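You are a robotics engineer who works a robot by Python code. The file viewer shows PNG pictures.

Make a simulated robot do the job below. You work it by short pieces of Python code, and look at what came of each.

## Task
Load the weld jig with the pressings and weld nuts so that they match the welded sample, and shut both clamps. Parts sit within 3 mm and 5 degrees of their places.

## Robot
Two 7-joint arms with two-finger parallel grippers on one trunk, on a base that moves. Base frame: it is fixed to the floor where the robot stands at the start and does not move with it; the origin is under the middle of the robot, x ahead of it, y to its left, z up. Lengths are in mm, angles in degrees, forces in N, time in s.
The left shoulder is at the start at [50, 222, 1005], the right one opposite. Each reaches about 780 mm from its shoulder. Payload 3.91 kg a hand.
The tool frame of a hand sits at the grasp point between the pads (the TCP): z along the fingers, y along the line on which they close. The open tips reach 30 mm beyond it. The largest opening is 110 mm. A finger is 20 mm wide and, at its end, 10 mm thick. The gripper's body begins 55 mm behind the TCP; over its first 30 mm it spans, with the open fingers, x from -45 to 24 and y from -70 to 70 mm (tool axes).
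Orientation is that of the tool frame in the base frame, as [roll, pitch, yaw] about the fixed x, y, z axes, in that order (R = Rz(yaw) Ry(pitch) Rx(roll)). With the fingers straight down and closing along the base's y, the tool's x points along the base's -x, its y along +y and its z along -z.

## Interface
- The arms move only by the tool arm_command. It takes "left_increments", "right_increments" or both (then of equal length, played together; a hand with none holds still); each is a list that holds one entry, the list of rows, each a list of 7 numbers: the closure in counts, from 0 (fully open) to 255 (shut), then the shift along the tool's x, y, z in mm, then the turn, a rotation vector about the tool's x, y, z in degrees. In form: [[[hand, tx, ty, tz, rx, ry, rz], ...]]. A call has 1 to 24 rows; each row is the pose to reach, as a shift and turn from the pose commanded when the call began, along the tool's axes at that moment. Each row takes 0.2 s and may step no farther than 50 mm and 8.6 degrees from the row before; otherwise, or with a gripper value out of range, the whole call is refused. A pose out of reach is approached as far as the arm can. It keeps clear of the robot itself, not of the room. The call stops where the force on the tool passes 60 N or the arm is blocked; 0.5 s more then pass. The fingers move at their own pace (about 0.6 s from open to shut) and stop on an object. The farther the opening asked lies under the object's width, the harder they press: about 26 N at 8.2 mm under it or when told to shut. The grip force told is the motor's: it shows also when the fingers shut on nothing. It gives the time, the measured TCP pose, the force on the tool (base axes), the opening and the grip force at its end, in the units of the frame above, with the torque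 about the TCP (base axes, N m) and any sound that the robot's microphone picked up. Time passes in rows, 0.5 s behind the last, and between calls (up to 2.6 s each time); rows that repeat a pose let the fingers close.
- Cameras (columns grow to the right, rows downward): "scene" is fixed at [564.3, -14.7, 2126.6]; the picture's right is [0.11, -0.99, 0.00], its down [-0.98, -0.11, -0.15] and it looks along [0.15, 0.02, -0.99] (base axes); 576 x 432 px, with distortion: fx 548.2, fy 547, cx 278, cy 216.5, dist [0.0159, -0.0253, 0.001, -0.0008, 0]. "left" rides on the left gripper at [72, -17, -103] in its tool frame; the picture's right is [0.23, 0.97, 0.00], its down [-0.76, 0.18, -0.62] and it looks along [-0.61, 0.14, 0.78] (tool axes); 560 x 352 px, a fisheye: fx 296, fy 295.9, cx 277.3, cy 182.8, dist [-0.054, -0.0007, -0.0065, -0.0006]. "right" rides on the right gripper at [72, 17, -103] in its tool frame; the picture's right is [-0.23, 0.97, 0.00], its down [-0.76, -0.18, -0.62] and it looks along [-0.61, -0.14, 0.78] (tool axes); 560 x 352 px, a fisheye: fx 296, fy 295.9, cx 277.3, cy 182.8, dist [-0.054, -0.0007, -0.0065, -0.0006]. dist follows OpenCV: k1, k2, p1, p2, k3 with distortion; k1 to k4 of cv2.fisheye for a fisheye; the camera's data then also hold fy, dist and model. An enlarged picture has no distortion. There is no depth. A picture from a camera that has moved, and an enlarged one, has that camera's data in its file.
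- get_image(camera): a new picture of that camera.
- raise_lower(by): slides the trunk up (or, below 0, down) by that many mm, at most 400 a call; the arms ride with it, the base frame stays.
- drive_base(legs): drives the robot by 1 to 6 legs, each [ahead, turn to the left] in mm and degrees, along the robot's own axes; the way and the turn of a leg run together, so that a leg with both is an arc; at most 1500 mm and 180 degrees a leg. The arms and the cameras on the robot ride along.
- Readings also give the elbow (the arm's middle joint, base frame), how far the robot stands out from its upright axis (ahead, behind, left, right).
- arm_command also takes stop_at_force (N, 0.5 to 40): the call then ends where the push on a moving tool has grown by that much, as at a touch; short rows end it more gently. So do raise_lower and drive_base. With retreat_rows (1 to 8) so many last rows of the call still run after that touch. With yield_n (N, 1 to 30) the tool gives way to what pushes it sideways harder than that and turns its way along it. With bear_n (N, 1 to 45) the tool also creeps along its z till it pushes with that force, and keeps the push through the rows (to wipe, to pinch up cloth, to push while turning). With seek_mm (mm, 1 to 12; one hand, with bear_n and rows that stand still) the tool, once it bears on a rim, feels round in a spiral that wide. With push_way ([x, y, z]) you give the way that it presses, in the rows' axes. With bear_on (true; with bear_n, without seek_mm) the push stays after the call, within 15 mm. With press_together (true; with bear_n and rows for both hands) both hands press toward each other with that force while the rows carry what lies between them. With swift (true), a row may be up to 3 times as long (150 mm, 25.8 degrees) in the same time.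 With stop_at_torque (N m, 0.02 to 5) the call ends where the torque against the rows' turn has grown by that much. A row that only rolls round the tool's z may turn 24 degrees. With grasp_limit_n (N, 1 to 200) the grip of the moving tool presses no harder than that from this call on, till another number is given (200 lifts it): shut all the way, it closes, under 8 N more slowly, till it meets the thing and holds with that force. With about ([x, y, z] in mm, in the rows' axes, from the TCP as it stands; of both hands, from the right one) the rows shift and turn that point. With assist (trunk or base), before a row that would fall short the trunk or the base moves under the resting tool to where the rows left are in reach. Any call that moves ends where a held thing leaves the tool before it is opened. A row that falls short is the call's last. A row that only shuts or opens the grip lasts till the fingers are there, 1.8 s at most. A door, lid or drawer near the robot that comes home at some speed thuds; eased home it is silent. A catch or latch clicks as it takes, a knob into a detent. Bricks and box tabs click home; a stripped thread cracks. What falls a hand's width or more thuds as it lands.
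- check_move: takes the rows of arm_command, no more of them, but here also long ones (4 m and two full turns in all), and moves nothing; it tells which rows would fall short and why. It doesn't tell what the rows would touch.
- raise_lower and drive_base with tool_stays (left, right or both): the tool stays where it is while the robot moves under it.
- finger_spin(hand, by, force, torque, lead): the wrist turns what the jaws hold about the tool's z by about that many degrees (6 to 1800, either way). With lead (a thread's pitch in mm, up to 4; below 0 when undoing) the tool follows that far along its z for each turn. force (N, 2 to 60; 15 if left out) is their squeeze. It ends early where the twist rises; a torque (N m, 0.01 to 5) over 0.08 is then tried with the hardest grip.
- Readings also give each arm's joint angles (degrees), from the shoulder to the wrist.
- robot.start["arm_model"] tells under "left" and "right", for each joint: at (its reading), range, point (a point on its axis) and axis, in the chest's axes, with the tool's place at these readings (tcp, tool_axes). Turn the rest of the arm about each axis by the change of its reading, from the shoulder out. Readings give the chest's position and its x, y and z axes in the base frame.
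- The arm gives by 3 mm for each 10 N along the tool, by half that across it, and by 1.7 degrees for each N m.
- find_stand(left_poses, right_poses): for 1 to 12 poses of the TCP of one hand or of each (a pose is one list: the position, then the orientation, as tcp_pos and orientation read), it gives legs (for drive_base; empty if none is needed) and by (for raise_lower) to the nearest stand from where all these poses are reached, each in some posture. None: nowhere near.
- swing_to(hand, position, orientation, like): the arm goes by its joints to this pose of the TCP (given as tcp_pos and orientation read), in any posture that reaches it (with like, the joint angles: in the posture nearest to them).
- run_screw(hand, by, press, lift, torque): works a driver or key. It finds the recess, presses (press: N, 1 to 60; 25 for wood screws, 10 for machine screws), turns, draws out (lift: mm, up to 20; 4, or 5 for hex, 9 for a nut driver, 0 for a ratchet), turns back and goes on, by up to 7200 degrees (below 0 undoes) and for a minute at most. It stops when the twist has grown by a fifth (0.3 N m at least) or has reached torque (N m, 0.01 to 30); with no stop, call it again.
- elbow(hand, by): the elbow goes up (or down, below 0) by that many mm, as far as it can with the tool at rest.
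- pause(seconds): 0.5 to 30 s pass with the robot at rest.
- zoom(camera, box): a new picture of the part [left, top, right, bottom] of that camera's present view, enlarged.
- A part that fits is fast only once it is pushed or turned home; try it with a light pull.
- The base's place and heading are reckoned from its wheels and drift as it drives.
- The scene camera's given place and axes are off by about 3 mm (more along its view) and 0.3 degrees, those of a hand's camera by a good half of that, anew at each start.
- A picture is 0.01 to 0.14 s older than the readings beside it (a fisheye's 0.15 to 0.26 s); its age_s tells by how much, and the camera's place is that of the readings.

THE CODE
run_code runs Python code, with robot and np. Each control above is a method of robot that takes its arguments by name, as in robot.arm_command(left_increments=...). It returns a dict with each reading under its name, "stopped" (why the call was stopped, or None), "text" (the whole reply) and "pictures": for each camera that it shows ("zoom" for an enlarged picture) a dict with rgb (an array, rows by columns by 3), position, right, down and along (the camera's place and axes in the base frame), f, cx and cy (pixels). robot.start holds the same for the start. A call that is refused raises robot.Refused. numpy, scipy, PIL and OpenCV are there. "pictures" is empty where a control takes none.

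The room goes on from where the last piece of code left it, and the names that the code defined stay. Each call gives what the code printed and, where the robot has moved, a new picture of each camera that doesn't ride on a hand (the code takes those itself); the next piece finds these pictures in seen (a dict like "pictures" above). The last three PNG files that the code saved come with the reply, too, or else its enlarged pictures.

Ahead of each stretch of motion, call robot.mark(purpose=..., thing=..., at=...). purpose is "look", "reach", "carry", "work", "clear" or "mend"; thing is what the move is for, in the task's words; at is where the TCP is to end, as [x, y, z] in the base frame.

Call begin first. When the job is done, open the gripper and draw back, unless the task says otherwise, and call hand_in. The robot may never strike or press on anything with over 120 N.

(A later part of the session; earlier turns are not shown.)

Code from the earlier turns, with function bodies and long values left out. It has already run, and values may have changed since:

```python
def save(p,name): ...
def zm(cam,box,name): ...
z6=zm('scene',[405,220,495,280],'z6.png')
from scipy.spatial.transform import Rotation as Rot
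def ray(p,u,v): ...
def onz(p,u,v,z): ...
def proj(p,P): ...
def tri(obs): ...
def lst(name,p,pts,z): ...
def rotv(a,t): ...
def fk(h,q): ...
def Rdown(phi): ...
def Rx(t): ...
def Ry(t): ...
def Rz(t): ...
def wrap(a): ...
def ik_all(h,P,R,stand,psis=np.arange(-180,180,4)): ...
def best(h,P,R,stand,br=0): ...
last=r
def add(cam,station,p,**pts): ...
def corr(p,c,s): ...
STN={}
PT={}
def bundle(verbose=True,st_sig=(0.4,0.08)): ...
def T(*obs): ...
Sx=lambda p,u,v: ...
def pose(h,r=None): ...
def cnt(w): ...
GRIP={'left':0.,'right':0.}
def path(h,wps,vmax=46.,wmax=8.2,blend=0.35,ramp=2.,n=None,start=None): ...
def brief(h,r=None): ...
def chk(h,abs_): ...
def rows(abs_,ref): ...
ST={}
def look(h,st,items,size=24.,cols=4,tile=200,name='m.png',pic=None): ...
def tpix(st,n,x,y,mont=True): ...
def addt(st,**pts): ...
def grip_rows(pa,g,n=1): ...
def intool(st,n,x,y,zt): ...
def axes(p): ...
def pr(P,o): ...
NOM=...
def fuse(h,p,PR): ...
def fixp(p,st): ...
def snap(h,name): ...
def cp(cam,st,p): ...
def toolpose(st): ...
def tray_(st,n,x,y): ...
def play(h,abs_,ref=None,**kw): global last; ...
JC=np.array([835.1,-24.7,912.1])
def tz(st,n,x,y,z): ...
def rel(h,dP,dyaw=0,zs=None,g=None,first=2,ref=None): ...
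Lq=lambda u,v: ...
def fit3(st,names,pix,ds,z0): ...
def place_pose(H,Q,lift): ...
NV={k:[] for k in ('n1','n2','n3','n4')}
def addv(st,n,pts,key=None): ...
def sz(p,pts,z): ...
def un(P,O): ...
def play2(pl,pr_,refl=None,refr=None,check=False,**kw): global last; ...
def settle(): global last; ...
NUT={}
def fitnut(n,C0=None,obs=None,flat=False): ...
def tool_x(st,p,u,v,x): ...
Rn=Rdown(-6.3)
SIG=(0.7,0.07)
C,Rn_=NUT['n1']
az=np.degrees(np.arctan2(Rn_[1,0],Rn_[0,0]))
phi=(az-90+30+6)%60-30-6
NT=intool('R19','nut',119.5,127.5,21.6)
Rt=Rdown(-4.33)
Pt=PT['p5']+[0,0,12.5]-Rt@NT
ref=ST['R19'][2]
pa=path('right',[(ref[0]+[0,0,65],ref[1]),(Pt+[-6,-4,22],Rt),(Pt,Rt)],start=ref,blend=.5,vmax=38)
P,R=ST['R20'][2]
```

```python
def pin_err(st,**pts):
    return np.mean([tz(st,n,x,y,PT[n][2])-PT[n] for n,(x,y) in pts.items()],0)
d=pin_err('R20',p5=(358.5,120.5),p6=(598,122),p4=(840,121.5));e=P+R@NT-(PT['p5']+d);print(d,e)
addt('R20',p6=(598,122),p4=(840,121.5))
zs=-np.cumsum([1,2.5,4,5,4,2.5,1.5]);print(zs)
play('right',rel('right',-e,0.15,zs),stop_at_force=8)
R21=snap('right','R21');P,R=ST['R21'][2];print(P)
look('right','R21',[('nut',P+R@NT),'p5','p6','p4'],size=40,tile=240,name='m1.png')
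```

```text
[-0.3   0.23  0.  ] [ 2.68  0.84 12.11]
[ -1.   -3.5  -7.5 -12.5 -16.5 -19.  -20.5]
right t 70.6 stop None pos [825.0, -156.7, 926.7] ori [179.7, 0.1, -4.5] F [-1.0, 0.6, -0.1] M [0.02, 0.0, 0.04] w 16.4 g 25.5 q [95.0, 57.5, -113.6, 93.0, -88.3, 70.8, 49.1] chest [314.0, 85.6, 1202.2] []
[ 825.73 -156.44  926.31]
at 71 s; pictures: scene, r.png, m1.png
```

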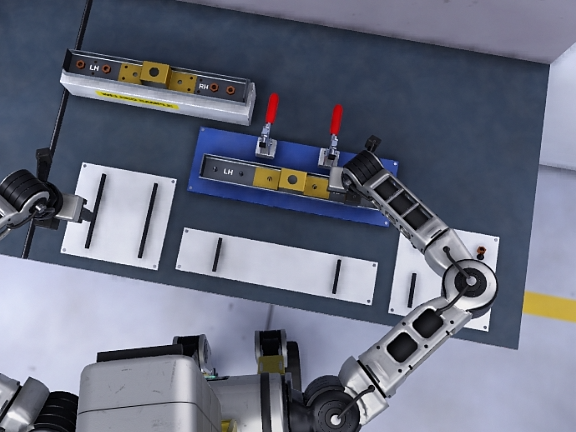

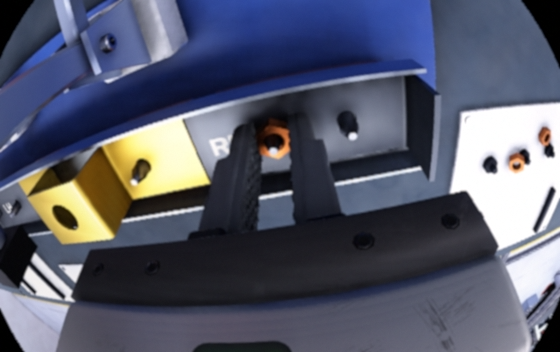

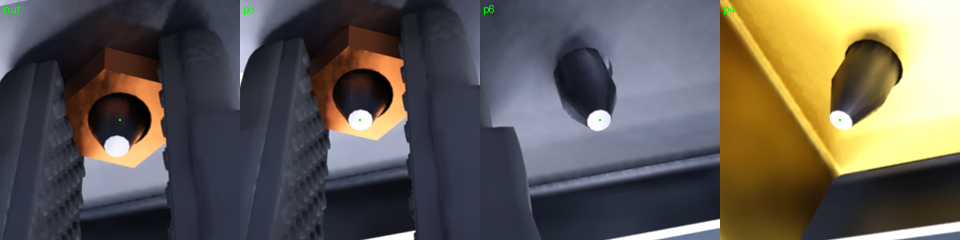

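```python
addt('R21',p5=(360,119.5),p6=(599,120.5),p4=(840.5,120))
ref=ST['R21'][2];P,R=ref
robot.mark(purpose='clear',thing='weld nut 1',at=[825,-156,970])
GRIP['right']=cnt(24)
play('right',[(P,R,cnt(24))]+path('right',[(P+[0,0,44],R)],start=ref,vmax=30),ref)
robot.mark(purpose='reach',thing='weld nut 2',at=[741.6,-410.9,886])
Rn=Rdown(21.9);C=NUT['n3'][0]
pa=path('right',[([790,-205,975],Rdown(2)),(C+[1,8,90],Rn),(C+[0,0,46],Rn)],blend=.5)
chk('right',pa)
play('right',pa);settle()
R22=snap('right','R22');P,R=ST['R22'][2];print(P)
look('right','R22',['n2','n3','n4','rBR'],size=40,tile=240,name='m1.png')
look('scene','S',['p3','p4','p5','p6'],size=40,tile=240,name='m2.png')
```

```text
right t 72.3 stop None pos [824.9, -157.4, 968.6] ori [179.8, 0.1, -4.5] F [-0.3, -0.2, 0.6] M [0.0, 0.0, 0.0] w 24.2 g 0.0 q [99.4, 59.2, -111.2, 95.0, -86.4, 76.8, 49.0] chest [314.0, 85.6, 1202.2] []
9 rows: every row is in reach
right t 74.6 stop None pos [740.1, -411.3, 908.3] ori [179.8, -0.3, 22.0] F [0.3, 0.2, -0.4] M [-0.04, -0.02, -0.01] w 24.2 g 0.0 q [92.3, 91.0, -112.5, 86.5, -88.8, 69.6, -16.7] chest [313.9, 85.6, 1202.2] []
[ 740.86 -411.73  908.46]
at 75 s; pictures: scene, r.png, m1.png, m2.png
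```

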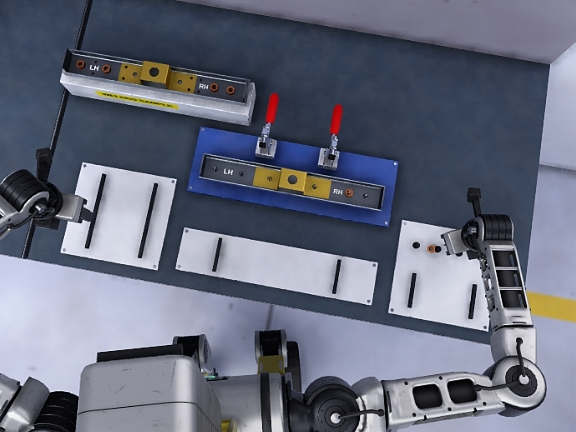

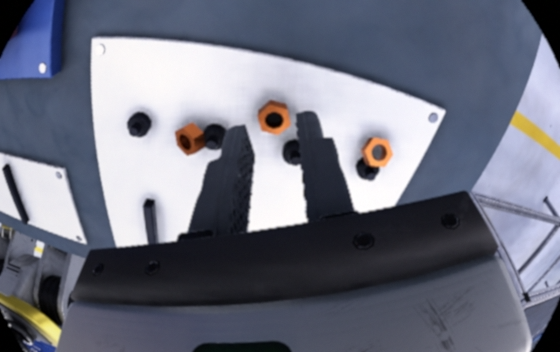

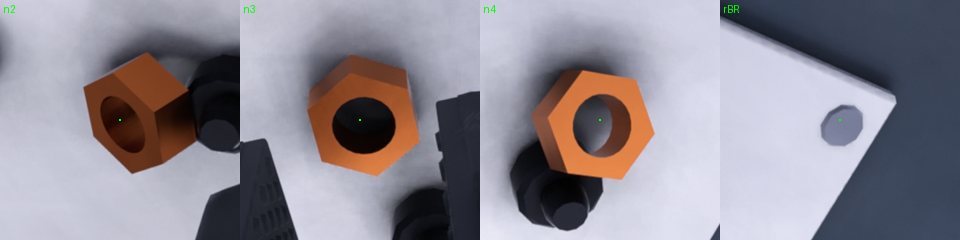

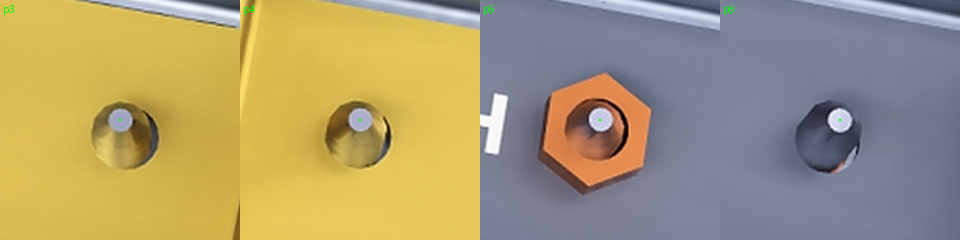

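```python
addt('R22',n2=(123,125),n3=(363.5,125),n4=(601.5,125.5),rBR=(842,126))
addv('R22','n2',[(83,88),(114,74),(154,111),(164,160),(133,174),(93,137)])
addv('R22','n3',[(349,74),(406,89),(420,140),(377,176),(321,161),(307,110)])
addv('R22','n4',[(583,70),(634,78),(655,132),(621,180),(567,173),(548,117)])
bundle(False,st_sig=SIG);print(STN['R22'])
for n in ('n2','n3','n4'): fitnut(n)
PEG={'n2':T(tpix('R22','n2',217,136),tpix('R18','n2',450,91),tpix('R12','n2',455,99),Sx(z6,216,210))[0],'n4':T(tpix('R22','n4',569,216),tpix('R18','n4',822,219),tpix('R12','n4',821,212),Sx(z6,490,258))[0]};print(PEG)
ref=toolpose('R22');print(ref[0])
C,Rn_=NUT['n3'];az=np.degrees(np.arctan2(Rn_[1,0],Rn_[0,0]));phi=(az-90+30-22)%60-30+22;print(phi)
pa=path('right',[(C+[0,0,36],Rdown(phi)),(C+[0,0,24],Rdown(phi))],vmax=10,ramp=1.5,start=ref)
play('right',grip_rows(pa,255,2),ref)
R23=snap('right','R23');P,R=ST['R23'][2];print(P)
look('right','R23',[('nut',P+R@[0,0,P[2]-C[2]]),'n2','n4','rBR'],size=40,tile=240,name='m1.png')
```

```text
rms 0.4374607428644429 [('p3', 'R2', np.float64(1.6)), ('jFL', 'S', np.float64(1.0)), ('p6', 'R2', np.float64(0.9)), ('jBR', 'L2', np.float64(0.9)), ('p3', 'R17', np.float64(0.9))]
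{'scene': array([ 3.65, -3.06, -1.49,  0.21,  0.2 ,  0.31]), 'left': array([-0.03,  0.85,  1.27, -0.19,  0.26, -0.  ]), 'right': array([ 0.89, -0.07, -0.42, -0.09,  0.17, -0.02])}
[-0.41 -0.64 -0.06  0.02 -0.01 -0.01]
n2 top centre [ 722.09 -360.53  865.92] r 9.69 axis [-0.07  0.46  0.88] tilt 27.8 az 98.8 rms 0.45
    flat normal az 32.6 elev -12.0
    flat normal az 94.8 elev -27.8
    flat normal az 158.5 elev -14.9
n3 top centre [ 741.45 -411.04  862.7 ] r 9.80 axis [-0.02 -0.01  1.  ] tilt 1.1 az -145.5 rms 0.23
    flat normal az 51.9 elev 1.1
    flat normal az 111.9 elev 0.2
    flat normal az 171.9 elev -0.8
n4 top centre [ 733.13 -477.29  865.74] r 9.86 axis [0.52 0.   0.85] tilt 31.3 az 0.4 rms 0.30
    flat normal az 64.7 elev -14.8
    flat normal az 117.3 elev 15.3
    flat normal az -178.8 elev 31.3
{'n2': array([ 723.4, -377.2,  868.4]), 'n4': array([ 716.3, -476.2,  869.2])}
[ 741.36 -411.22  908.09]
21.947952785965086
right t 76.9 stop None pos [741.7, -408.4, 887.6] ori [-179.9, 0.3, 22.0] F [-1.2, 0.1, 0.3] M [-0.02, 0.02, 0.0] w 16.2 g 26.0 q [89.6, 88.7, -114.1, 84.5, -87.6, 66.0, -16.7] chest [314.1, 85.6, 1202.2] ['left_mean force: [0.04, 0.19, 0.01]', 'right_mean force: [0.05, -0.19, -0.17]']
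[ 742.72 -408.86  887.95]
at 77 s; pictures: scene, r.png, m1.png
```

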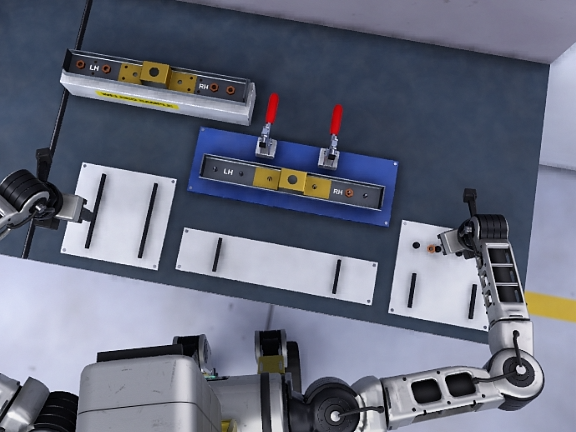

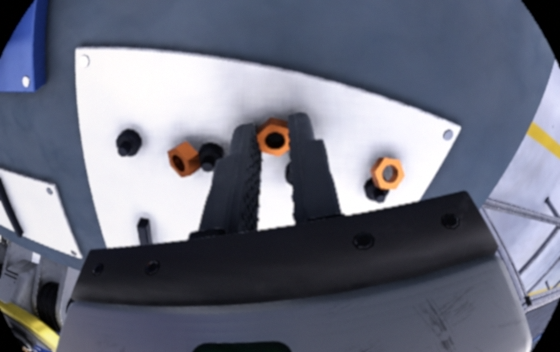

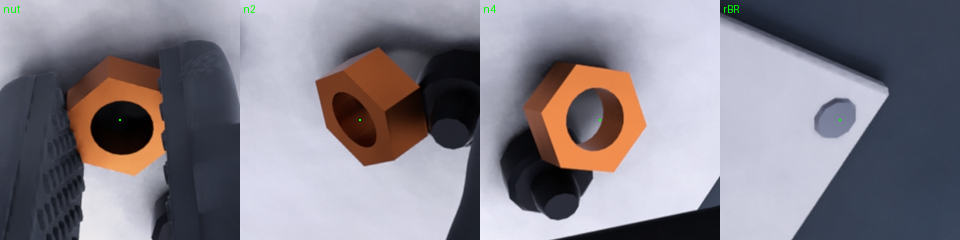

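```python
addt('R23',n2=(354,119.5),n4=(594.5,119),rBR=(835,118))
addv('R23','n2',[(316,81),(345,70),(384,110),(394,159),(364,166),(326,127)])
addv('R23','n4',[(577,65),(629,72),(647,125),(613,172),(559,167),(541,113)])
NT=intool('R23','nut',122,127.5,P[2]-C[2]);print(NT)
Rt=Rdown(-4.33);Pt=PT['p6']+[0,0,12.5]-Rt@NT;print(Pt)
robot.mark(purpose='carry',thing='weld nut 2',at=[float(Pt[0]),float(Pt[1]),929])
ref=ST['R23'][2]
pa=path('right',[(ref[0]+[0,0,65],ref[1]),(Pt+[-12,-8,30],Rt),(Pt,Rt)],start=ref,blend=.5,vmax=40)
chk('right',pa);print([np.round(a) for a,b,c in pa])
play('right',pa,ref);settle()
R24=snap('right','R24');P,R=ST['R24'][2];print(P)
look('right','R24',[('nut',P+R@NT),'p6','p5','p4'],size=40,tile=240,name='m1.png')
```

```text
[-1.6   0.05 25.26]
[ 824.08 -193.99  950.61]
10 rows: every row is in reach
[array([ 743., -409.,  897.]), array([ 743., -409.,  926.]), array([ 750., -389.,  954.]), array([ 761., -353.,  960.]), array([ 773., -318.,  965.]), array([ 785., -282.,  970.]), array([ 797., -246.,  975.]), array([ 809., -211.,  978.]), array([ 821., -196.,  959.]), array([ 824., -194.,  951.])]
right t 79.4 stop None pos [822.9, -194.8, 951.7] ori [-179.8, -0.1, -4.3] F [-0.9, 0.0, 0.5] M [0.0, 0.02, 0.01] w 16.2 g 26.0 q [92.8, 64.5, -105.4, 93.7, -89.5, 76.9, 43.4] chest [314.1, 85.7, 1202.2] []
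[ 823.86 -195.01  951.39]
at 80 s; pictures: scene, r.png, m1.png
```

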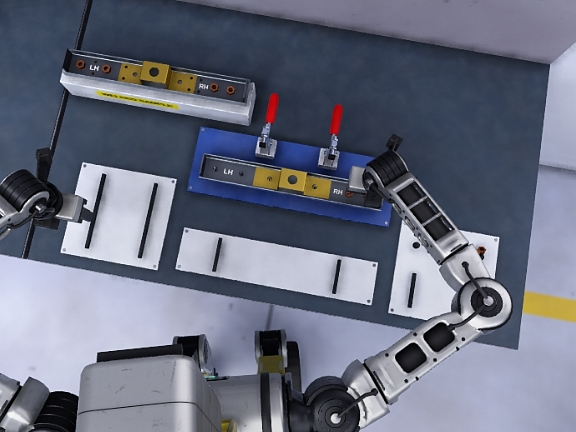

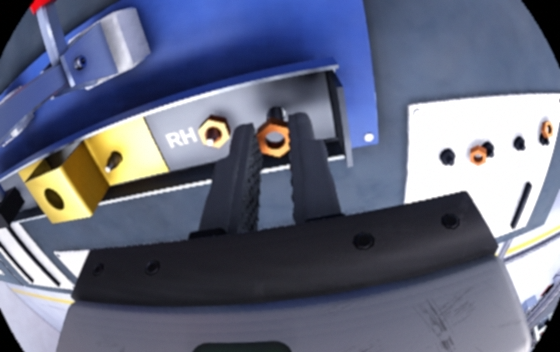

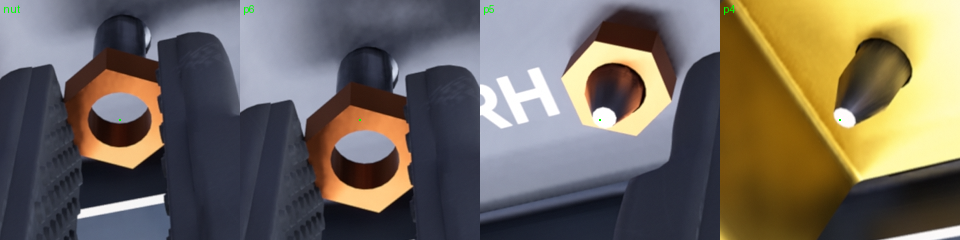

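```python
d=pin_err('R24',p5=(603.5,118),p4=(845,118));e=P+R@NT-(PT['p6']+d);print(d,e)
addt('R24',p5=(603.5,118),p4=(845,118))
zs=-np.cumsum([1.5,3,4.5,5,4,2.5,1.5]);print(zs)
play('right',rel('right',-e,0.0,zs),stop_at_force=8)
R25=snap('right','R25');P,R=ST['R25'][2];print(P)
look('right','R25',[('nut',P+R@NT),'p6','p5','p4'],size=40,tile=240,name='m1.png')
bundle(False,st_sig=SIG)
for n in ('n2','n4'): fitnut(n)
# grasp options for the leaning nuts
def fingerpts(w):
    out=[]
    for s in (1,-1):
        for z,t in [(30,7.5),(28,9.3),(25,10.2),(20,10.2),(15,10.2),(10,10.2),(5,10.2),(0,14.5)]:
            for x in np.linspace(-10,10,9):
                for y in np.linspace(0,t,4): out.append([x,s*(w/2+y),z])
    return np.array(out)
def nutgrasp(n,phi0,frac,depth):
    C,Rn=NUT[n];a=Rn[:,2];mid=C-4*a
    y0=Rdown(phi0)[:,1];y=max((Rn@Rz(60*k)[:,0] for k in range(6)),key=lambda v:v@y0)
    v=np.array([0,0,1.])-y*y[2];v/=np.linalg.norm(v);up=v*(1-frac)+a*frac;up/=np.linalg.norm(up)
    R=np.stack([np.cross(y,-up),y,-up],1);return mid-R@[0,0,30-depth],R
def clearance(n,P,R,w):
    F=P+fingerpts(w)@R.T;r=np.linalg.norm(F[:,:2]-PEG[n][:2],axis=1)
    db=np.hypot(np.maximum(r-8.5,0),np.maximum(F[:,2]-862.3,0));dp=np.hypot(np.maximum(r-4.2,0),np.maximum(F[:,2]-869,0))
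    return round(F[:,2].min()-854.6,1),round(min(db.min(),dp.min()),1)
for n,phis in (('n2',(68,122)),('n4',(27,-25))):
    for ph in phis:
        for fr in (0,.25,.5,.75,1):
            Pg,Rg=nutgrasp(n,ph,fr,2);print(n,ph,fr,'beta %.1f'%np.degrees(np.arccos(-Rg[:,2]@NUT[n][1][:,2])),clearance(n,Pg,Rg,22),clearance(n,Pg,Rg,17))
```

```text
[-0.03 -1.01  0.  ] [-0.15  0.06 13.28]
[ -1.5  -4.5  -9.  -14.  -18.  -20.5 -22. ]
right t 81.6 stop None pos [823.2, -195.7, 929.0] ori [-179.6, 0.0, -4.4] F [-0.9, 2.3, 0.7] M [0.08, 0.0, 0.02] w 16.2 g 26.5 q [90.0, 63.7, -105.9, 92.4, -90.4, 73.8, 43.0] chest [313.9, 85.9, 1202.2] []
[ 824.23 -195.28  929.46]
rms 0.43474625664179356 [('p3', 'R2', np.float64(1.6)), ('jFL', 'S', np.float64(1.0)), ('p6', 'R2', np.float64(0.9)), ('jBR', 'L2', np.float64(0.9)), ('p3', 'R17', np.float64(0.9))]
{'scene': array([ 3.92, -3.18, -1.27,  0.21,  0.19,  0.32]), 'left': array([-0.03,  0.86,  1.31, -0.19,  0.26,  0.  ]), 'right': array([ 0.88, -0.02, -0.4 , -0.1 ,  0.17, -0.01])}
n2 top centre [ 722.   -360.42  865.91] r 9.69 axis [-0.07  0.48  0.87] tilt 29.0 az 97.7 rms 0.44
    flat normal az 32.6 elev -13.1
    flat normal az 95.3 elev -29.0
    flat normal az 159.0 elev -14.9
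n4 top centre [ 733.04 -477.07  865.85] r 9.85 axis [0.51 0.   0.86] tilt 31.0 az 0.5 rms 0.28
    flat normal az 1.3 elev -31.0
    flat normal az 64.8 elev -14.6
    flat normal az 117.5 elev 15.2
n2 68 0 beta 25.2 (np.float64(1.1), np.float64(0.7)) (np.float64(1.8), np.float64(0.0))
n2 68 0.25 beta 19.0 (np.float64(0.1), np.float64(0.8)) (np.float64(0.7), np.float64(0.0))
n2 68 0.5 beta 12.6 (np.float64(-1.0), np.float64(1.0)) (np.float64(-0.3), np.float64(0.0))
n2 68 0.75 beta 6.2 (np.float64(-1.9), np.float64(0.9)) (np.float64(-1.3), np.float64(0.0))
n2 68 1 beta 0.0 (np.float64(-2.8), np.float64(0.9)) (np.float64(-2.2), np.float64(0.0))
n2 122 0 beta 26.1 (np.float64(1.7), np.float64(0.1)) (np.float64(2.2), np.float64(0.0))
n2 122 0.25 beta 19.7 (np.float64(0.6), np.float64(0.3)) (np.float64(1.1), np.float64(0.0))
n2 122 0.5 beta 13.1 (np.float64(-0.5), np.float64(0.4)) (np.float64(0.1), np.float64(0.0))
n2 122 0.75 beta 6.4 (np.float64(-1.5), np.float64(0.3)) (np.float64(-0.9), np.float64(0.0))
n2 122 1 beta 0.0 (np.float64(-2.4), np.float64(0.3)) (np.float64(-1.9), np.float64(0.0))
n4 27 0 beta 27.3 (np.float64(1.0), np.float64(0.0)) (np.float64(1.7), np.float64(0.0))
n4 27 0.25 beta 20.6 (np.float64(-0.1), np.float64(0.0)) (np.float64(0.6), np.float64(0.0))
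n4 27 0.5 beta 13.7 (np.float64(-1.2), np.float64(0.0)) (np.float64(-0.5), np.float64(0.0))
n4 27 0.75 beta 6.7 (np.float64(-2.2), np.float64(0.0)) (np.float64(-1.6), np.float64(0.0))
n4 27 1 beta 0.0 (np.float64(-3.2), np.float64(0.0)) (np.float64(-2.5), np.float64(0.0))
n4 -25 0 beta 27.6 (np.float64(1.2), np.float64(1.0)) (np.float64(1.8), np.float64(0.0))
n4 -25 0.25 beta 20.8 (np.float64(0.1), np.float64(1.6)) (np.float64(0.7), np.float64(0.2))
n4 -25 0.5 beta 13.8 (np.float64(-1.0), np.float64(1.9)) (np.float64(-0.4), np.float64(0.2))
n4 -25 0.75 beta 6.8 (np.float64(-2.1), np.float64(1.8)) (np.float64(-1.5), np.float64(0.1))
n4 -25 1 beta 0.0 (np.float64(-3.0), np.float64(1.7)) (np.float64(-2.4), np.float64(0.2))
at 82 s; pictures: scene, r.png, m1.png
```

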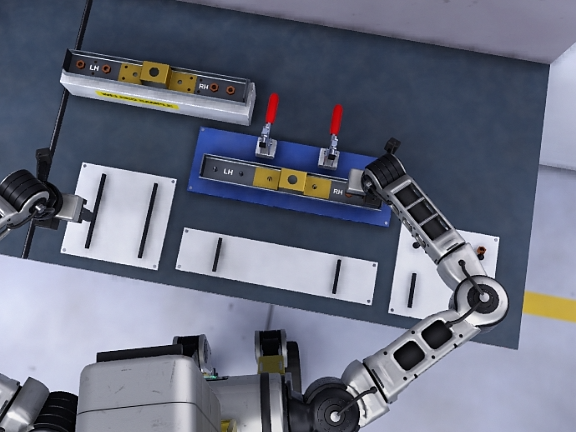

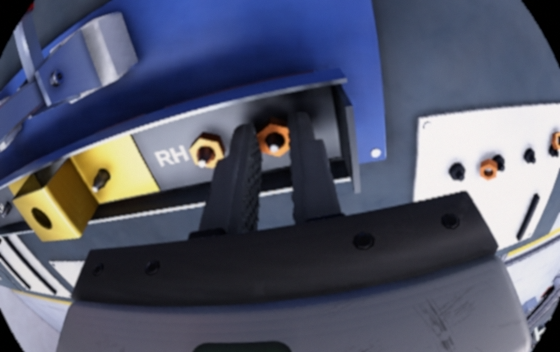

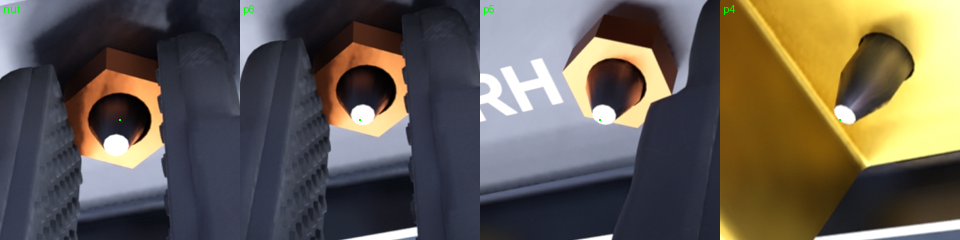

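```python
addt('R25',p6=(363,115.5),p5=(604,115),p4=(845,115))
def ng(n,ph,fr=0.05,depth=1.3,sh=4.):
    Pg,Rg=nutgrasp(n,ph,fr,depth);return Pg+Rg[:,0]*sh,Rg
for n,ph in (('n2',68),('n4',-25)):
    Pg,Rg=ng(n,ph);print(n,Pg,Rot.from_matrix(Rg).as_euler('xyz',degrees=True),clearance(n,Pg,Rg,23),clearance(n,Pg,Rg,17))
Pg,Rg=ng('n2',68)
ref=ST['R25'][2];P,R=ref
robot.mark(purpose='clear',thing='weld nut 2',at=[824,-195,975])
GRIP['right']=cnt(23)
play('right',[(P,R,cnt(23))]+path('right',[(P+[0,0,46],R)],start=ref,vmax=30),ref)
robot.mark(purpose='reach',thing='weld nut 3',at=[float(x) for x in Pg])
pa=path('right',[([785,-235,975],Rdown(20)),(Pg-Rg[:,2]*55,Rg),(Pg-Rg[:,2]*16,Rg)],blend=.5)
t=robot.check_move(right_increments=[rows(pa,pose('right'))])['text'];print(len(pa),t)
if 'every row' in t:
    play('right',pa);settle()
    R26=snap('right','R26');P,R=ST['R26'][2];print(P)
    look('right','R26',['n2','n4','rFR','rBR','mBR','rBL'],size=40,tile=240,name='m1.png')
    look('scene','S',['p5','p6'],size=40,tile=240,name='m2.png')
```

```text
n2 [ 717.03 -355.39  890.05] [165.06   1.18  68.65] (np.float64(1.4), np.float64(2.0)) (np.float64(2.1), np.float64(1.2))
n4 [ 738.27 -472.55  890.09] [165.38   1.29 -25.54] (np.float64(1.5), np.float64(2.2)) (np.float64(2.2), np.float64(1.1))
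right t 83.3 stop None pos [824.2, -195.5, 975.0] ori [-180.0, 0.0, -4.5] F [-0.1, -0.1, -0.6] M [0.01, 0.02, -0.01] w 23.2 g 0.1 q [96.5, 64.8, -105.8, 94.0, -87.9, 79.8, 43.1] chest [315.3, 85.8, 1205.5] []
12 every row is in reach
right t 86.1 stop None pos [711.8, -355.4, 905.5] ori [165.1, 1.0, 68.6] F [0.1, 0.9, -0.1] M [-0.02, -0.01, -0.01] w 23.2 g 0.0 q [92.3, 101.4, -115.1, 112.9, -112.6, 59.9, -39.7] chest [315.4, 85.8, 1205.0] []
[ 713.13 -355.17  905.78]
rBL out of view
at 87 s; pictures: scene, r.png, m1.png, m2.png
```

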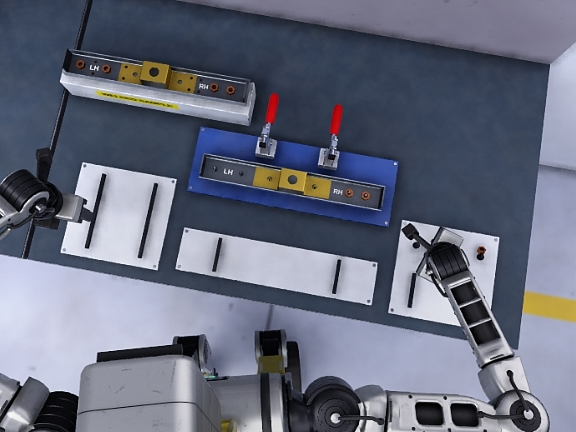

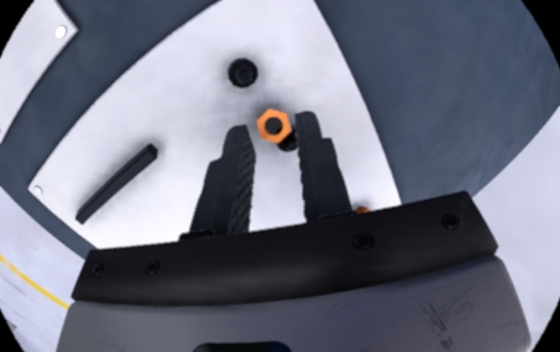

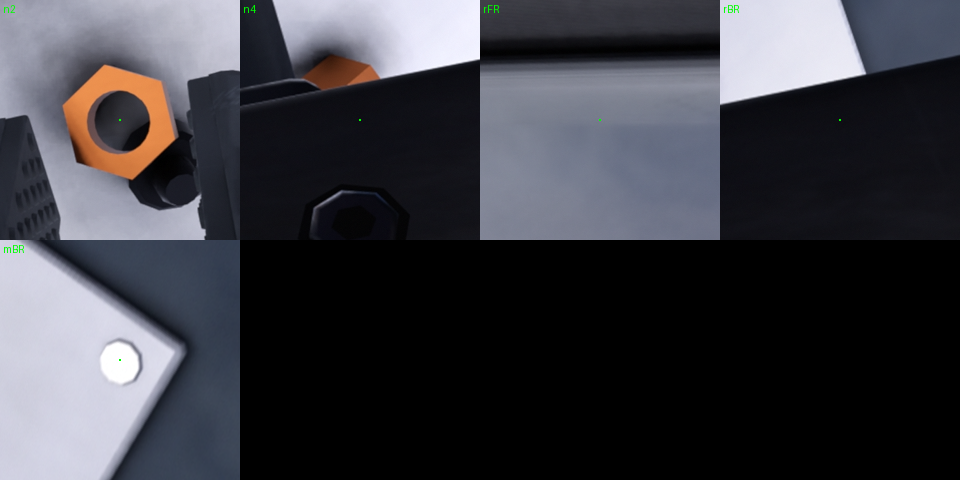

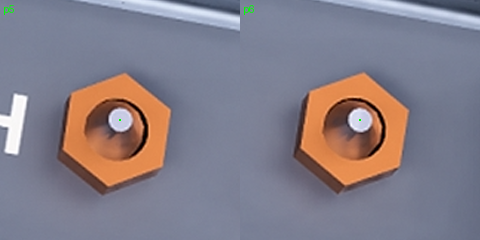

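```python
addt('R26',n2=(118.5,122),mBR=(121,362))
addv('R26','n2',[(104,65),(160,82),(174,138),(133,180),(77,163),(63,106)])
bundle(False,st_sig=SIG);print(STN['R26']);fitnut('n2')
ref=toolpose('R26');Pg,Rg=ng('n2',68);print(ref[0],Pg)
pa=path('right',[(Pg-Rg[:,2]*10,Rg),(Pg,Rg)],vmax=5,ramp=1.5,start=ref)
play('right',pa,ref,stop_at_force=5)
R27=snap('right','R27');P,R=ST['R27'][2];print(P,R.T@(NUT['n2'][0]-4*NUT['n2'][1][:,2]-P))
look('right','R27',['n2','mBR'],size=50,tile=360,name='m1.png')
```

```text
rms 0.4296144220598944 [('p3', 'R2', np.float64(1.6)), ('jFL', 'S', np.float64(1.0)), ('p5', 'R13', np.float64(0.9)), ('jBR', 'L2', np.float64(0.9)), ('p6', 'R2', np.float64(0.9))]
{'scene': array([ 3.82, -3.07, -1.3 ,  0.21,  0.19,  0.32]), 'left': array([-0.01,  0.76,  1.42, -0.18,  0.25,  0.01]), 'right': array([ 0.95, -0.1 , -0.32, -0.09,  0.16, -0.01])}
[ 0.08 -0.24 -0.2   0.01  0.   -0.  ]
n2 top centre [ 721.91 -360.57  865.65] r 9.71 axis [-0.06  0.49  0.87] tilt 29.3 az 97.2 rms 0.43
    flat normal az 32.8 elev -13.6
    flat normal az 95.9 elev -29.3
    flat normal az 159.4 elev -14.7
[ 713.38 -354.95  905.81] [ 717.   -355.63  889.84]
right t 88.1 stop None pos [716.6, -354.0, 888.4] ori [165.2, 1.4, 69.2] F [-0.4, -0.3, -0.2] M [-0.01, -0.02, -0.02] w 23.2 g 0.1 q [90.7, 98.8, -116.9, 110.9, -113.6, 56.9, -38.6] chest [315.4, 85.8, 1205.0] []
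[ 716.95 -354.35  889.49] [-5.12  0.49 28.52]
at 88 s; pictures: scene, r.png, m1.png
```

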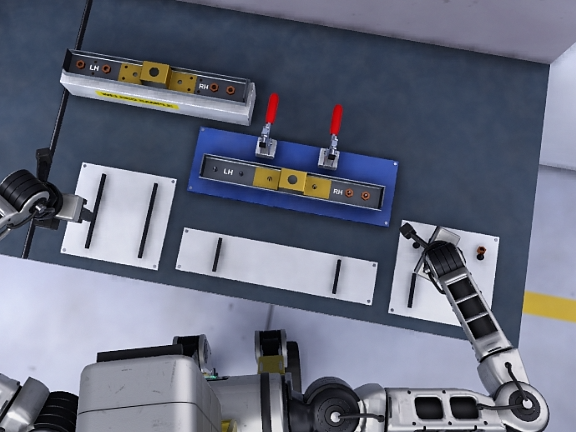

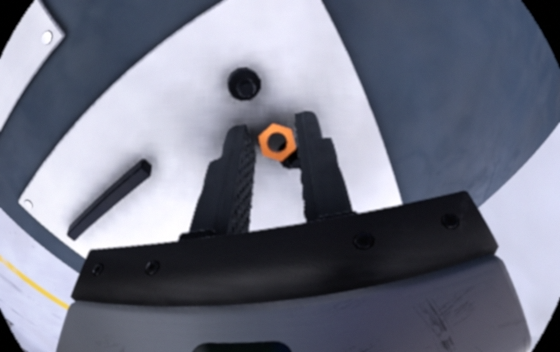

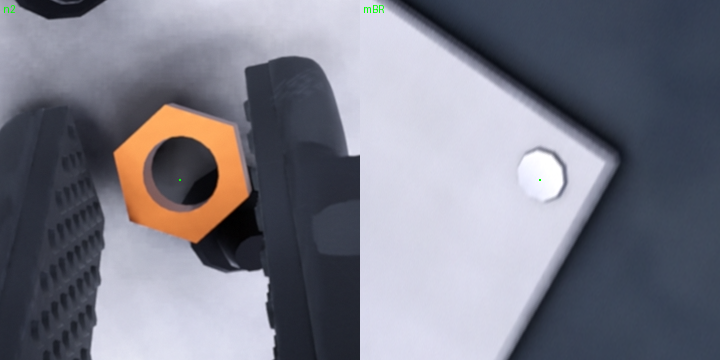

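```python
P0,R0=pose('right')
play('right',[(P0,R0,255)],grasp_limit_n=16)
R28=snap('right','R28');P,R=ST['R28'][2];print(P)
look('right','R28',['n2','mBR'],size=50,tile=360,name='m1.png')
```

```text
right t 88.9 stop None pos [716.4, -354.2, 888.5] ori [165.3, 1.4, 69.1] F [0.2, -0.3, -0.7] M [-0.02, 0.02, 0.02] w 16.4 g 15.6 q [90.6, 98.9, -116.8, 111.0, -113.6, 57.0, -38.7] chest [315.4, 85.8, 1205.0] ['left_mean force: [0.03, -0.1, -0.08]', 'right_mean force: [-0.13, 0.03, 0.33]']
[ 716.67 -354.53  889.58]
at 89 s; pictures: scene, r.png, m1.png
```

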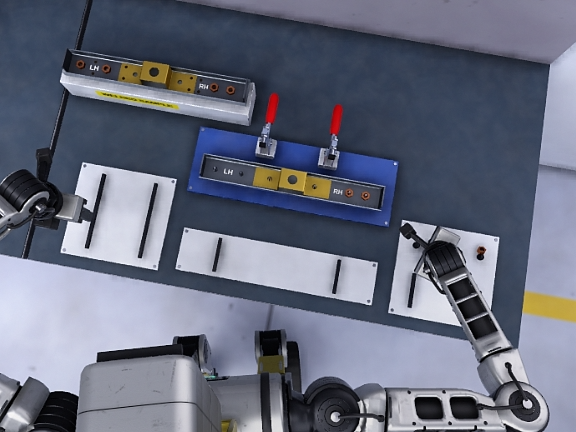

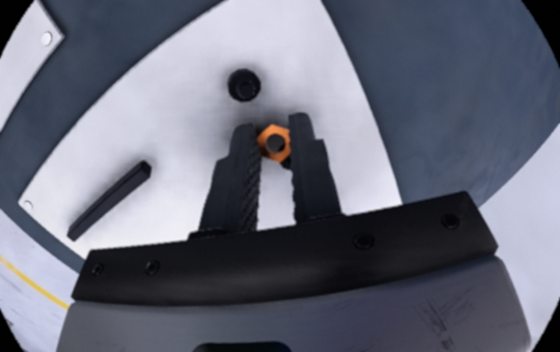

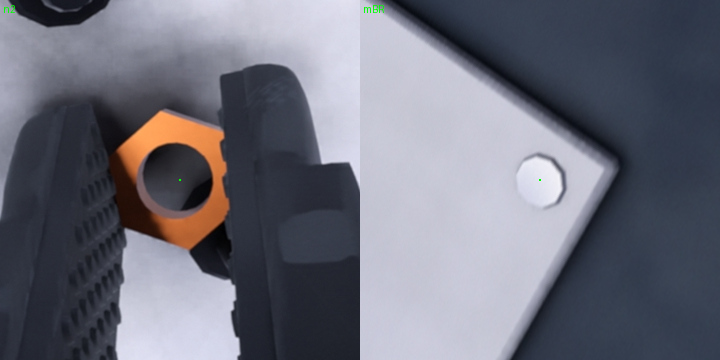

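```python
def gripper_pts(w):
    G={'finger':np.r_[fingerpts(w),[[x,s*(w/2+y),z] for s in (1,-1) for x in (-10,0,10) for y in (0,14.5) for z in range(-55,0,8)]]}
    G['body']=np.array([[x,y,z] for x in np.linspace(-45,24,10) for y in np.linspace(-70,70,21) for z in (-55,-70,-85,-100,-115)])
    G['wrist']=np.array([[50*np.cos(a),50*np.sin(a),z] for a in np.linspace(0,6.28,24) for z in range(-230,-84,15)])
    t,A=NOM['right'];G['cam']=np.array([t+A@[a,b,c] for a in np.linspace(-17,17,5) for b in np.linspace(-17,17,5) for c in (-30,-15,3)])
    return G
# boxes in jig axes (u, n, z)
BOX={'clampL':([61,38,995],[80,95,1029]),'armL':([60,60,900],[80,90,1029]),'clampR':([-87,38,995],[-68,95,1029]),'armR':([-87,60,900],[-68,90,1029]),'hat':([-31,-22,896],[31,22,934]),
'flF':([-207,-29.5,890],[207,-27,911]),'flB':([-207,27,890],[207,29.5,911]),'LHf':([205,-22.5,893],[208,22.5,930]),'RHf':([-207,-22.5,893],[-204,22.5,930]),'floor':([-207,-27,890],[207,27,896])}
def clear_of(P,R,w,boxes=None):
    out={}
    for g,pts in gripper_pts(w).items():
        W=P+pts@R.T;J=np.c_[un(W,JC),W[:,2]]
        for b,(lo,hi) in (boxes or BOX).items():
            out[g+'-'+b]=np.linalg.norm(np.maximum(0,np.maximum(np.array(lo)-J,J-np.array(hi))),axis=1).min()
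    return out
def show_clear(poses,w,boxes=None,k=6):
    cs=[clear_of(p[0],p[1],w,boxes) for p in poses];m={n:min(c[n] for c in cs) for n in cs[0]}
    print([(n,round(float(m[n]),1)) for n in sorted(m,key=m.get)[:k]])
at=R.T@NUT['n2'][1][:,2];beta=np.degrees(np.arctan2(at[0],-at[2]));zt=(R.T@(NUT['n2'][0]-P))[2]
NT=intool('R28','n2',174.5,180.5,zt);print(at,beta,NT)
for pin,ph in (('p1',55.67),('p1',-4.33),('p2',-4.33)):
    Rt=Rdown(ph)@Ry(beta);Ps=np.r_[PT[pin][:2],904.3]-Rt@NT;print(pin,ph,Ps);show_clear([(Ps+[0,0,z],Rt) for z in (0,20,40)],21)
```

```text
[ 0.41  0.   -0.91] 24.257383933546336 [-3.21 -0.05 25.01]
p1 55.67 [844.35 146.94 928.42]
[('finger-floor', 1.0), ('finger-flB', 3.1), ('finger-flF', 3.9), ('finger-LHf', 5.4), ('body-clampL', 12.2), ('body-armL', 31.1)]
p1 -4.33 [841.12 153.54 928.42]
[('finger-floor', 1.0), ('finger-LHf', 1.8), ('finger-flB', 13.0), ('finger-flF', 15.1), ('body-LHf', 47.4), ('body-clampL', 54.1)]
p2 -4.33 [836.59  93.54 928.42]
[('finger-floor', 1.0), ('finger-flB', 13.0), ('finger-flF', 15.1), ('cam-clampL', 17.5), ('cam-armL', 35.2), ('finger-clampL', 44.3)]
at 89 s; pictures: none, as the robot has not moved
```

```python
Rt=Rdown(55.67)@Ry(beta);Pt=PT['p1']+[0,0,13]-Rt@NT
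robot.mark(purpose='carry',thing='weld nut 3',at=[844,147,928])
ref=ST['R28'][2]
pa=path('right',[(ref[0]+[0,6,70],ref[1]),(Pt+[-55,-12,35],Rt),(Pt+[0,0,20],Rt),(Pt,Rt)],start=ref,blend=.5,vmax=42,ramp=2.5)
show_clear(pa,17)
t=robot.check_move(right_increments=[rows(pa,ref)])['text'];print(len(pa),t)
cs=[min(clear_of(p[0],p[1],17).values()) for p in pa];print(np.round(cs))
if 'every row' in t and min(cs)>5:
    play('right',pa,ref);settle()
    R29=snap('right','R29');P,R=ST['R29'][2];print(P,Pt)
    look('right','R29',[('nut',P+R@NT),'p1','p2','jFL'],size=50,tile=300,cols=2,name='m1.png')
```

```text
[('finger-LHf', 6.4), ('body-clampL', 12.4), ('finger-flF', 12.5), ('finger-flB', 15.2), ('finger-floor', 21.7), ('finger-hat', 29.1)]
18 every row is in reach
[ 90. 106. 117.  82.  50.  39.  42.  42.  42.  31.  29.  30.  42.  41.  40.  22.   8.   6.]
right t 92.9 stop None pos [846.1, 147.7, 948.5] ori [179.9, -24.4, 55.8] F [-0.4, 0.2, 0.6] M [-0.01, 0.0, 0.01] w 16.4 g 15.2 q [85.4, 24.3, -99.3, 85.8, -101.5, 55.3, 19.7] chest [315.4, 85.8, 1205.7] []
[846.54 147.57 948.79] [844.35 146.94 949.2 ]
at 93 s; pictures: scene, r.png, m1.png
```

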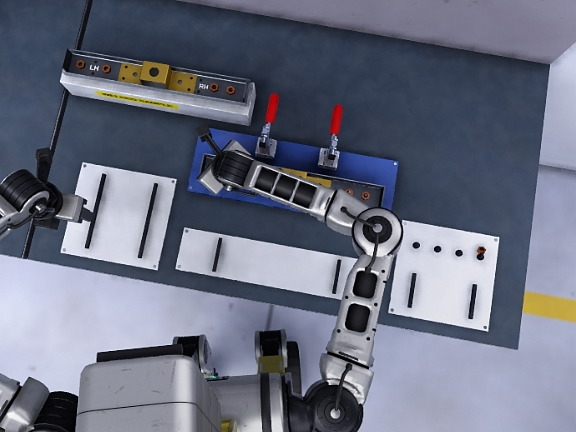

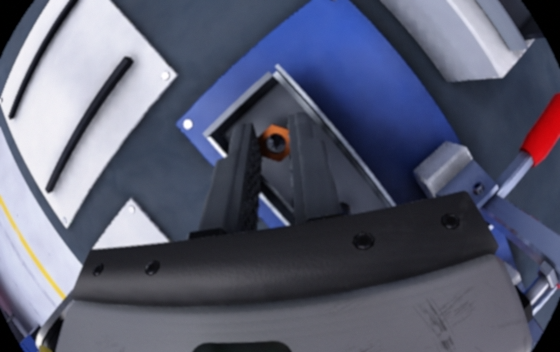

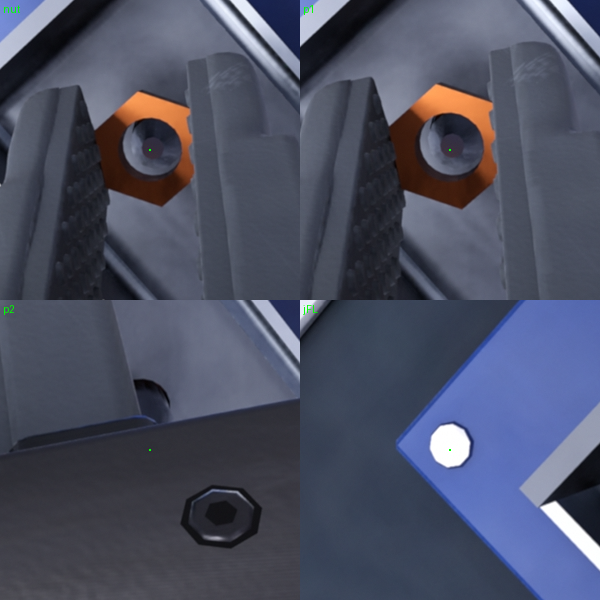

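```python
NT2=intool('R29','nut',152,147,NT[2])
d=pin_err('R29',p1=(451.5,147));e=P+R@NT2-(PT['p1']+d);print(NT2,d,e)
addt('R29',p1=(451.5,147),jFL=(450.5,445.5))
zs=-np.cumsum([1,2.5,4,4.5,4,2.5,1.5]);print(zs)
play('right',rel('right',-e,0.0,zs),stop_at_force=6)
R30=snap('right','R30');P,R=ST['R30'][2];print(P,P+R@NT2)
look('right','R30',[('nut',P+R@NT),'p1'],size=50,tile=300,cols=2,name='m1.png')
```

```text
[-2.83  0.46 25.01] [0.54 0.05 0.  ] [ 2.29  0.59 12.75]
[ -1.   -3.5  -7.5 -12.  -16.  -18.5 -20. ]
right t 95.3 stop None pos [843.4, 146.2, 927.4] ori [179.9, -24.3, 55.8] F [0.0, 0.2, -0.4] M [-0.01, -0.03, 0.0] w 16.4 g 15.6 q [83.3, 24.0, -100.2, 85.1, -103.4, 53.5, 20.1] chest [315.3, 85.8, 1205.7] []
[844.05 146.42 927.23] [848.81 152.52 903.28]
at 95 s; pictures: scene, r.png, m1.png
```

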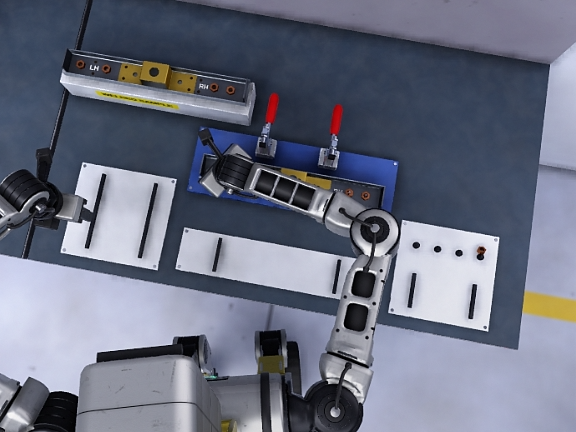

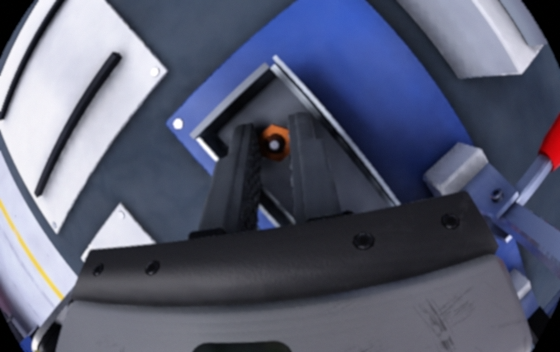

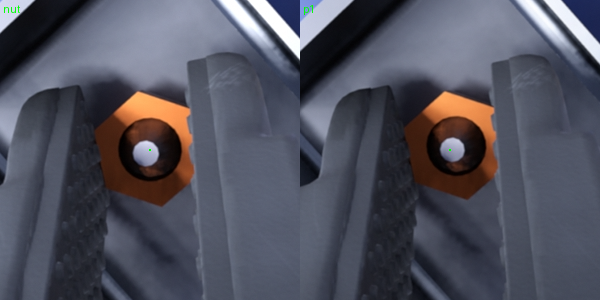

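```python
ref=ST['R30'][2];P,R=ref
robot.mark(purpose='clear',thing='weld nut 3',at=[835,146,975])
GRIP['right']=cnt(21)
play('right',[(P,R,cnt(21))]+path('right',[(P+[0,0,36],R),(P+[-8,0,50],R)],start=ref,vmax=30,blend=.5),ref)
Pg,Rg=ng('n4',-25)
robot.mark(purpose='reach',thing='weld nut 4',at=[float(x) for x in Pg])
pa=path('right',[([775,125,990],R,cnt(23)),(Pg-Rg[:,2]*70,Rg),(Pg-Rg[:,2]*16,Rg)],blend=.5)
t=robot.check_move(right_increments=[rows(pa,pose('right'))])['text'];print(len(pa),t)
cs=[min(clear_of(p[0],p[1],23).values()) for p in pa];print(np.round(cs))
if 'every row' in t and min(cs)>8:
    play('right',pa);settle()
    R31=snap('right','R31');P,R=ST['R31'][2];print(P)
    look('right','R31',['n4','rFR','rBR','mBR','rBL'],size=40,tile=240,name='m1.png',cols=5)
    look('scene','S',['p1','p2'],size=40,tile=240,name='m2.png')
```

```text
right t 97.0 stop None pos [833.5, 145.2, 979.8] ori [179.9, -24.3, 55.8] F [0.0, 0.0, -0.5] M [0.0, 0.02, -0.03] w 20.8 g 0.1 q [88.3, 25.9, -97.5, 90.1, -100.5, 58.9, 21.8] chest [315.3, 85.7, 1205.7] []
17 every row is in reach
[ 27.  45.  51.  42.  30.  28.  42.  39.  35.  30.  42.  81. 100. 129. 155. 157. 157.]
right t 100.9 stop None pos [738.5, -468.5, 906.3] ori [165.0, 1.5, -25.8] F [-0.2, 0.1, 0.5] M [-0.01, -0.02, 0.02] w 23.7 g 0.1 q [80.7, 85.2, -102.9, 76.4, -98.4, 76.7, 29.9] chest [315.0, 84.9, 1205.4] []
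[ 739.91 -468.52  906.42]
at 101 s; pictures: scene, r.png, m1.png, m2.png
```

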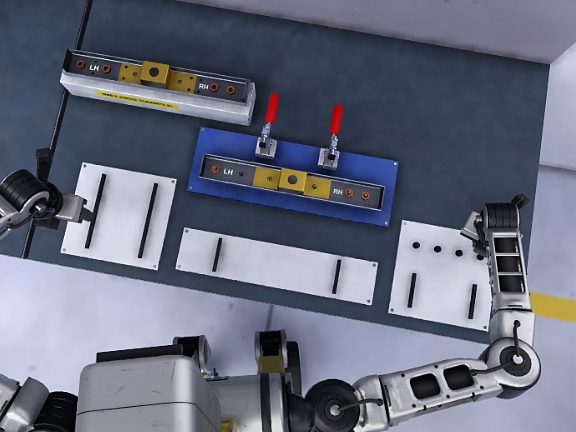

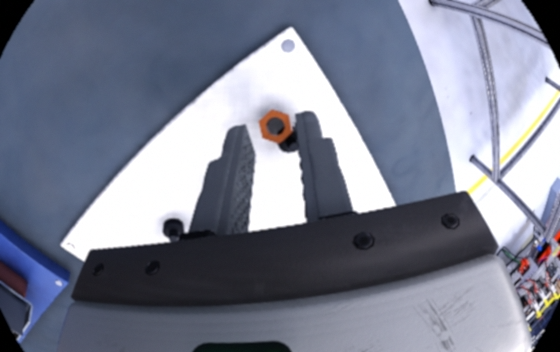

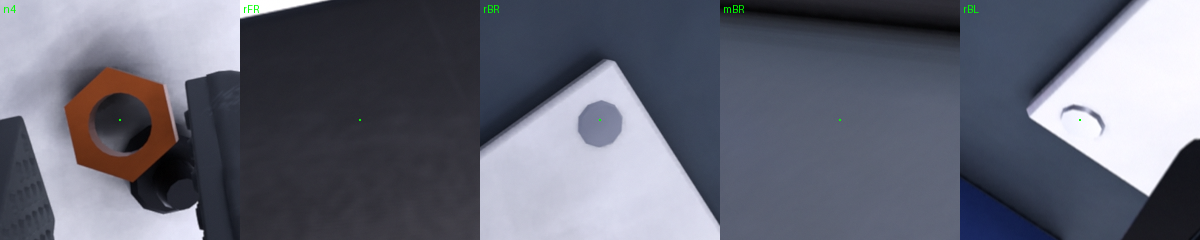

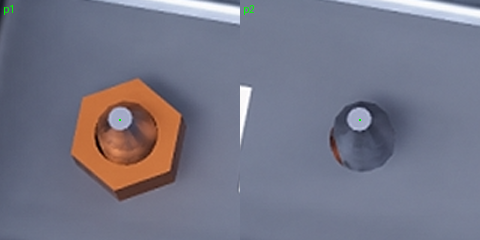

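```python
addt('R31',n4=(120,124.5),rBR=(600,123.5),rBL=(1081,123.5))
addv('R31','n4',[(107,67),(162,85),(175,141),(133,182),(77,164),(64,108)])
bundle(False,st_sig=SIG);print(STN['R31']);fitnut('n4')
ref=toolpose('R31');Pg,Rg=ng('n4',-25);print(ref[0],Pg)
pa=path('right',[(Pg-Rg[:,2]*10,Rg),(Pg,Rg)],vmax=5,ramp=1.5,start=ref)
play('right',pa,ref,stop_at_force=5)
R32=snap('right','R32');P,R=ST['R32'][2];m=R.T@(NUT['n4'][0]-4*NUT['n4'][1][:,2]-P);print(P,m)
look('right','R32',['n4','rBR'],size=50,tile=360,name='m1.png')
if not last['stopped'] and abs(m[0]+4)<2 and abs(m[1])<1.8 and m[2]<29.8:
    P0,R0=pose('right');play('right',[(P0,R0,255)])
    R33=snap('right','R33');P,R=ST['R33'][2];print(P)
    look('right','R33',['n4','rBR'],size=50,tile=360,name='m2.png')
```

```text
rms 0.43345421704768483 [('p3', 'R2', np.float64(1.6)), ('p1', 'R2', np.float64(1.2)), ('jFL', 'S', np.float64(1.0)), ('p5', 'R13', np.float64(1.0)), ('jBR', 'L2', np.float64(0.9))]
{'scene': array([ 4.35, -3.44, -1.49,  0.2 ,  0.17,  0.34]), 'left': array([ 0.13,  0.89,  1.25, -0.21,  0.24,  0.01]), 'right': array([ 0.84,  0.01, -0.53, -0.11,  0.16,  0.01])}
[-0.03 -0.5  -0.03  0.01 -0.01  0.  ]
n4 top centre [ 732.94 -476.96  866.1 ] r 9.81 axis [0.51 0.01 0.86] tilt 30.7 az 0.9 rms 0.27
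    flat normal az 65.0 elev -14.5
    flat normal az 117.8 elev 15.0
    flat normal az -178.5 elev 30.7
[ 740.23 -468.8   906.14] [ 738.15 -472.46  890.34]
right t 102.6 stop None pos [737.2, -470.8, 890.0] ori [165.8, 1.4, -25.3] F [0.7, -0.5, -0.7] M [-0.01, 0.0, 0.0] w 23.7 g 0.0 q [78.6, 84.6, -103.8, 75.1, -97.2, 73.1, 29.1] chest [315.1, 84.9, 1205.4] []
[ 738.36 -470.54  890.47] [-3.32  1.92 29.26]
at 103 s; pictures: scene, r.png, m1.png
```

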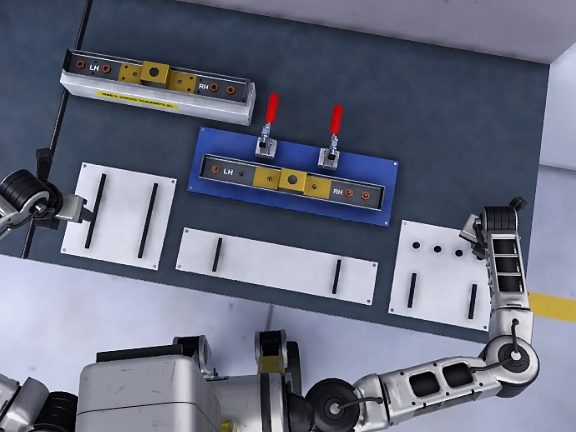

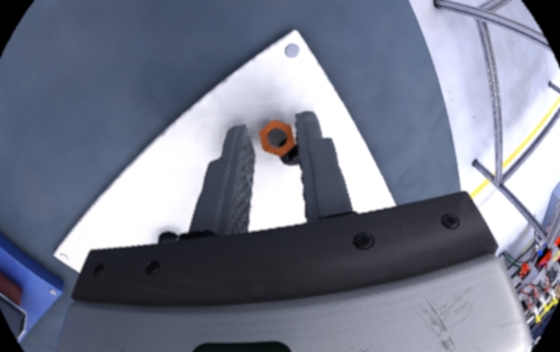

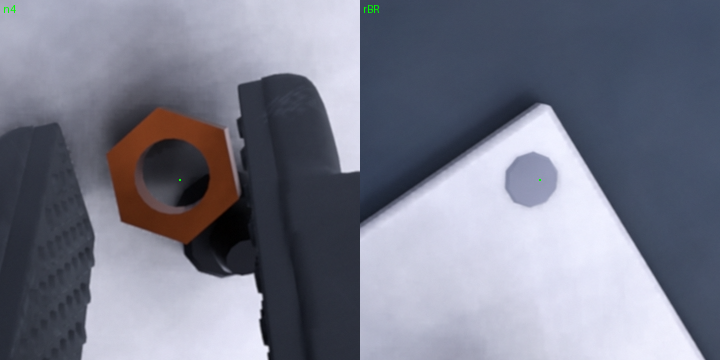

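```python
P0,R0=pose('right');P1=P0+R0@[0,0.5,1.0]
play('right',[(P1,R0,GRIP['right']),(P1,R0,255)])
R33=snap('right','R33');P,R=ST['R33'][2];print(P,R.T@(NUT['n4'][0]-4*NUT['n4'][1][:,2]-P))
look('right','R33',['n4','rBR'],size=50,tile=360,name='m2.png')
```

```text
right t 103.5 stop None pos [737.7, -470.9, 889.1] ori [165.8, 1.4, -25.3] F [0.0, 0.3, -0.7] M [0.05, -0.03, 0.0] w 16.6 g 15.1 q [78.4, 84.5, -103.9, 74.7, -97.0, 72.9, 28.8] chest [315.1, 84.9, 1205.4] []
[ 738.08 -471.29  889.03] [-3.42  1.48 27.68]
at 104 s; pictures: scene, r.png, m2.png
```

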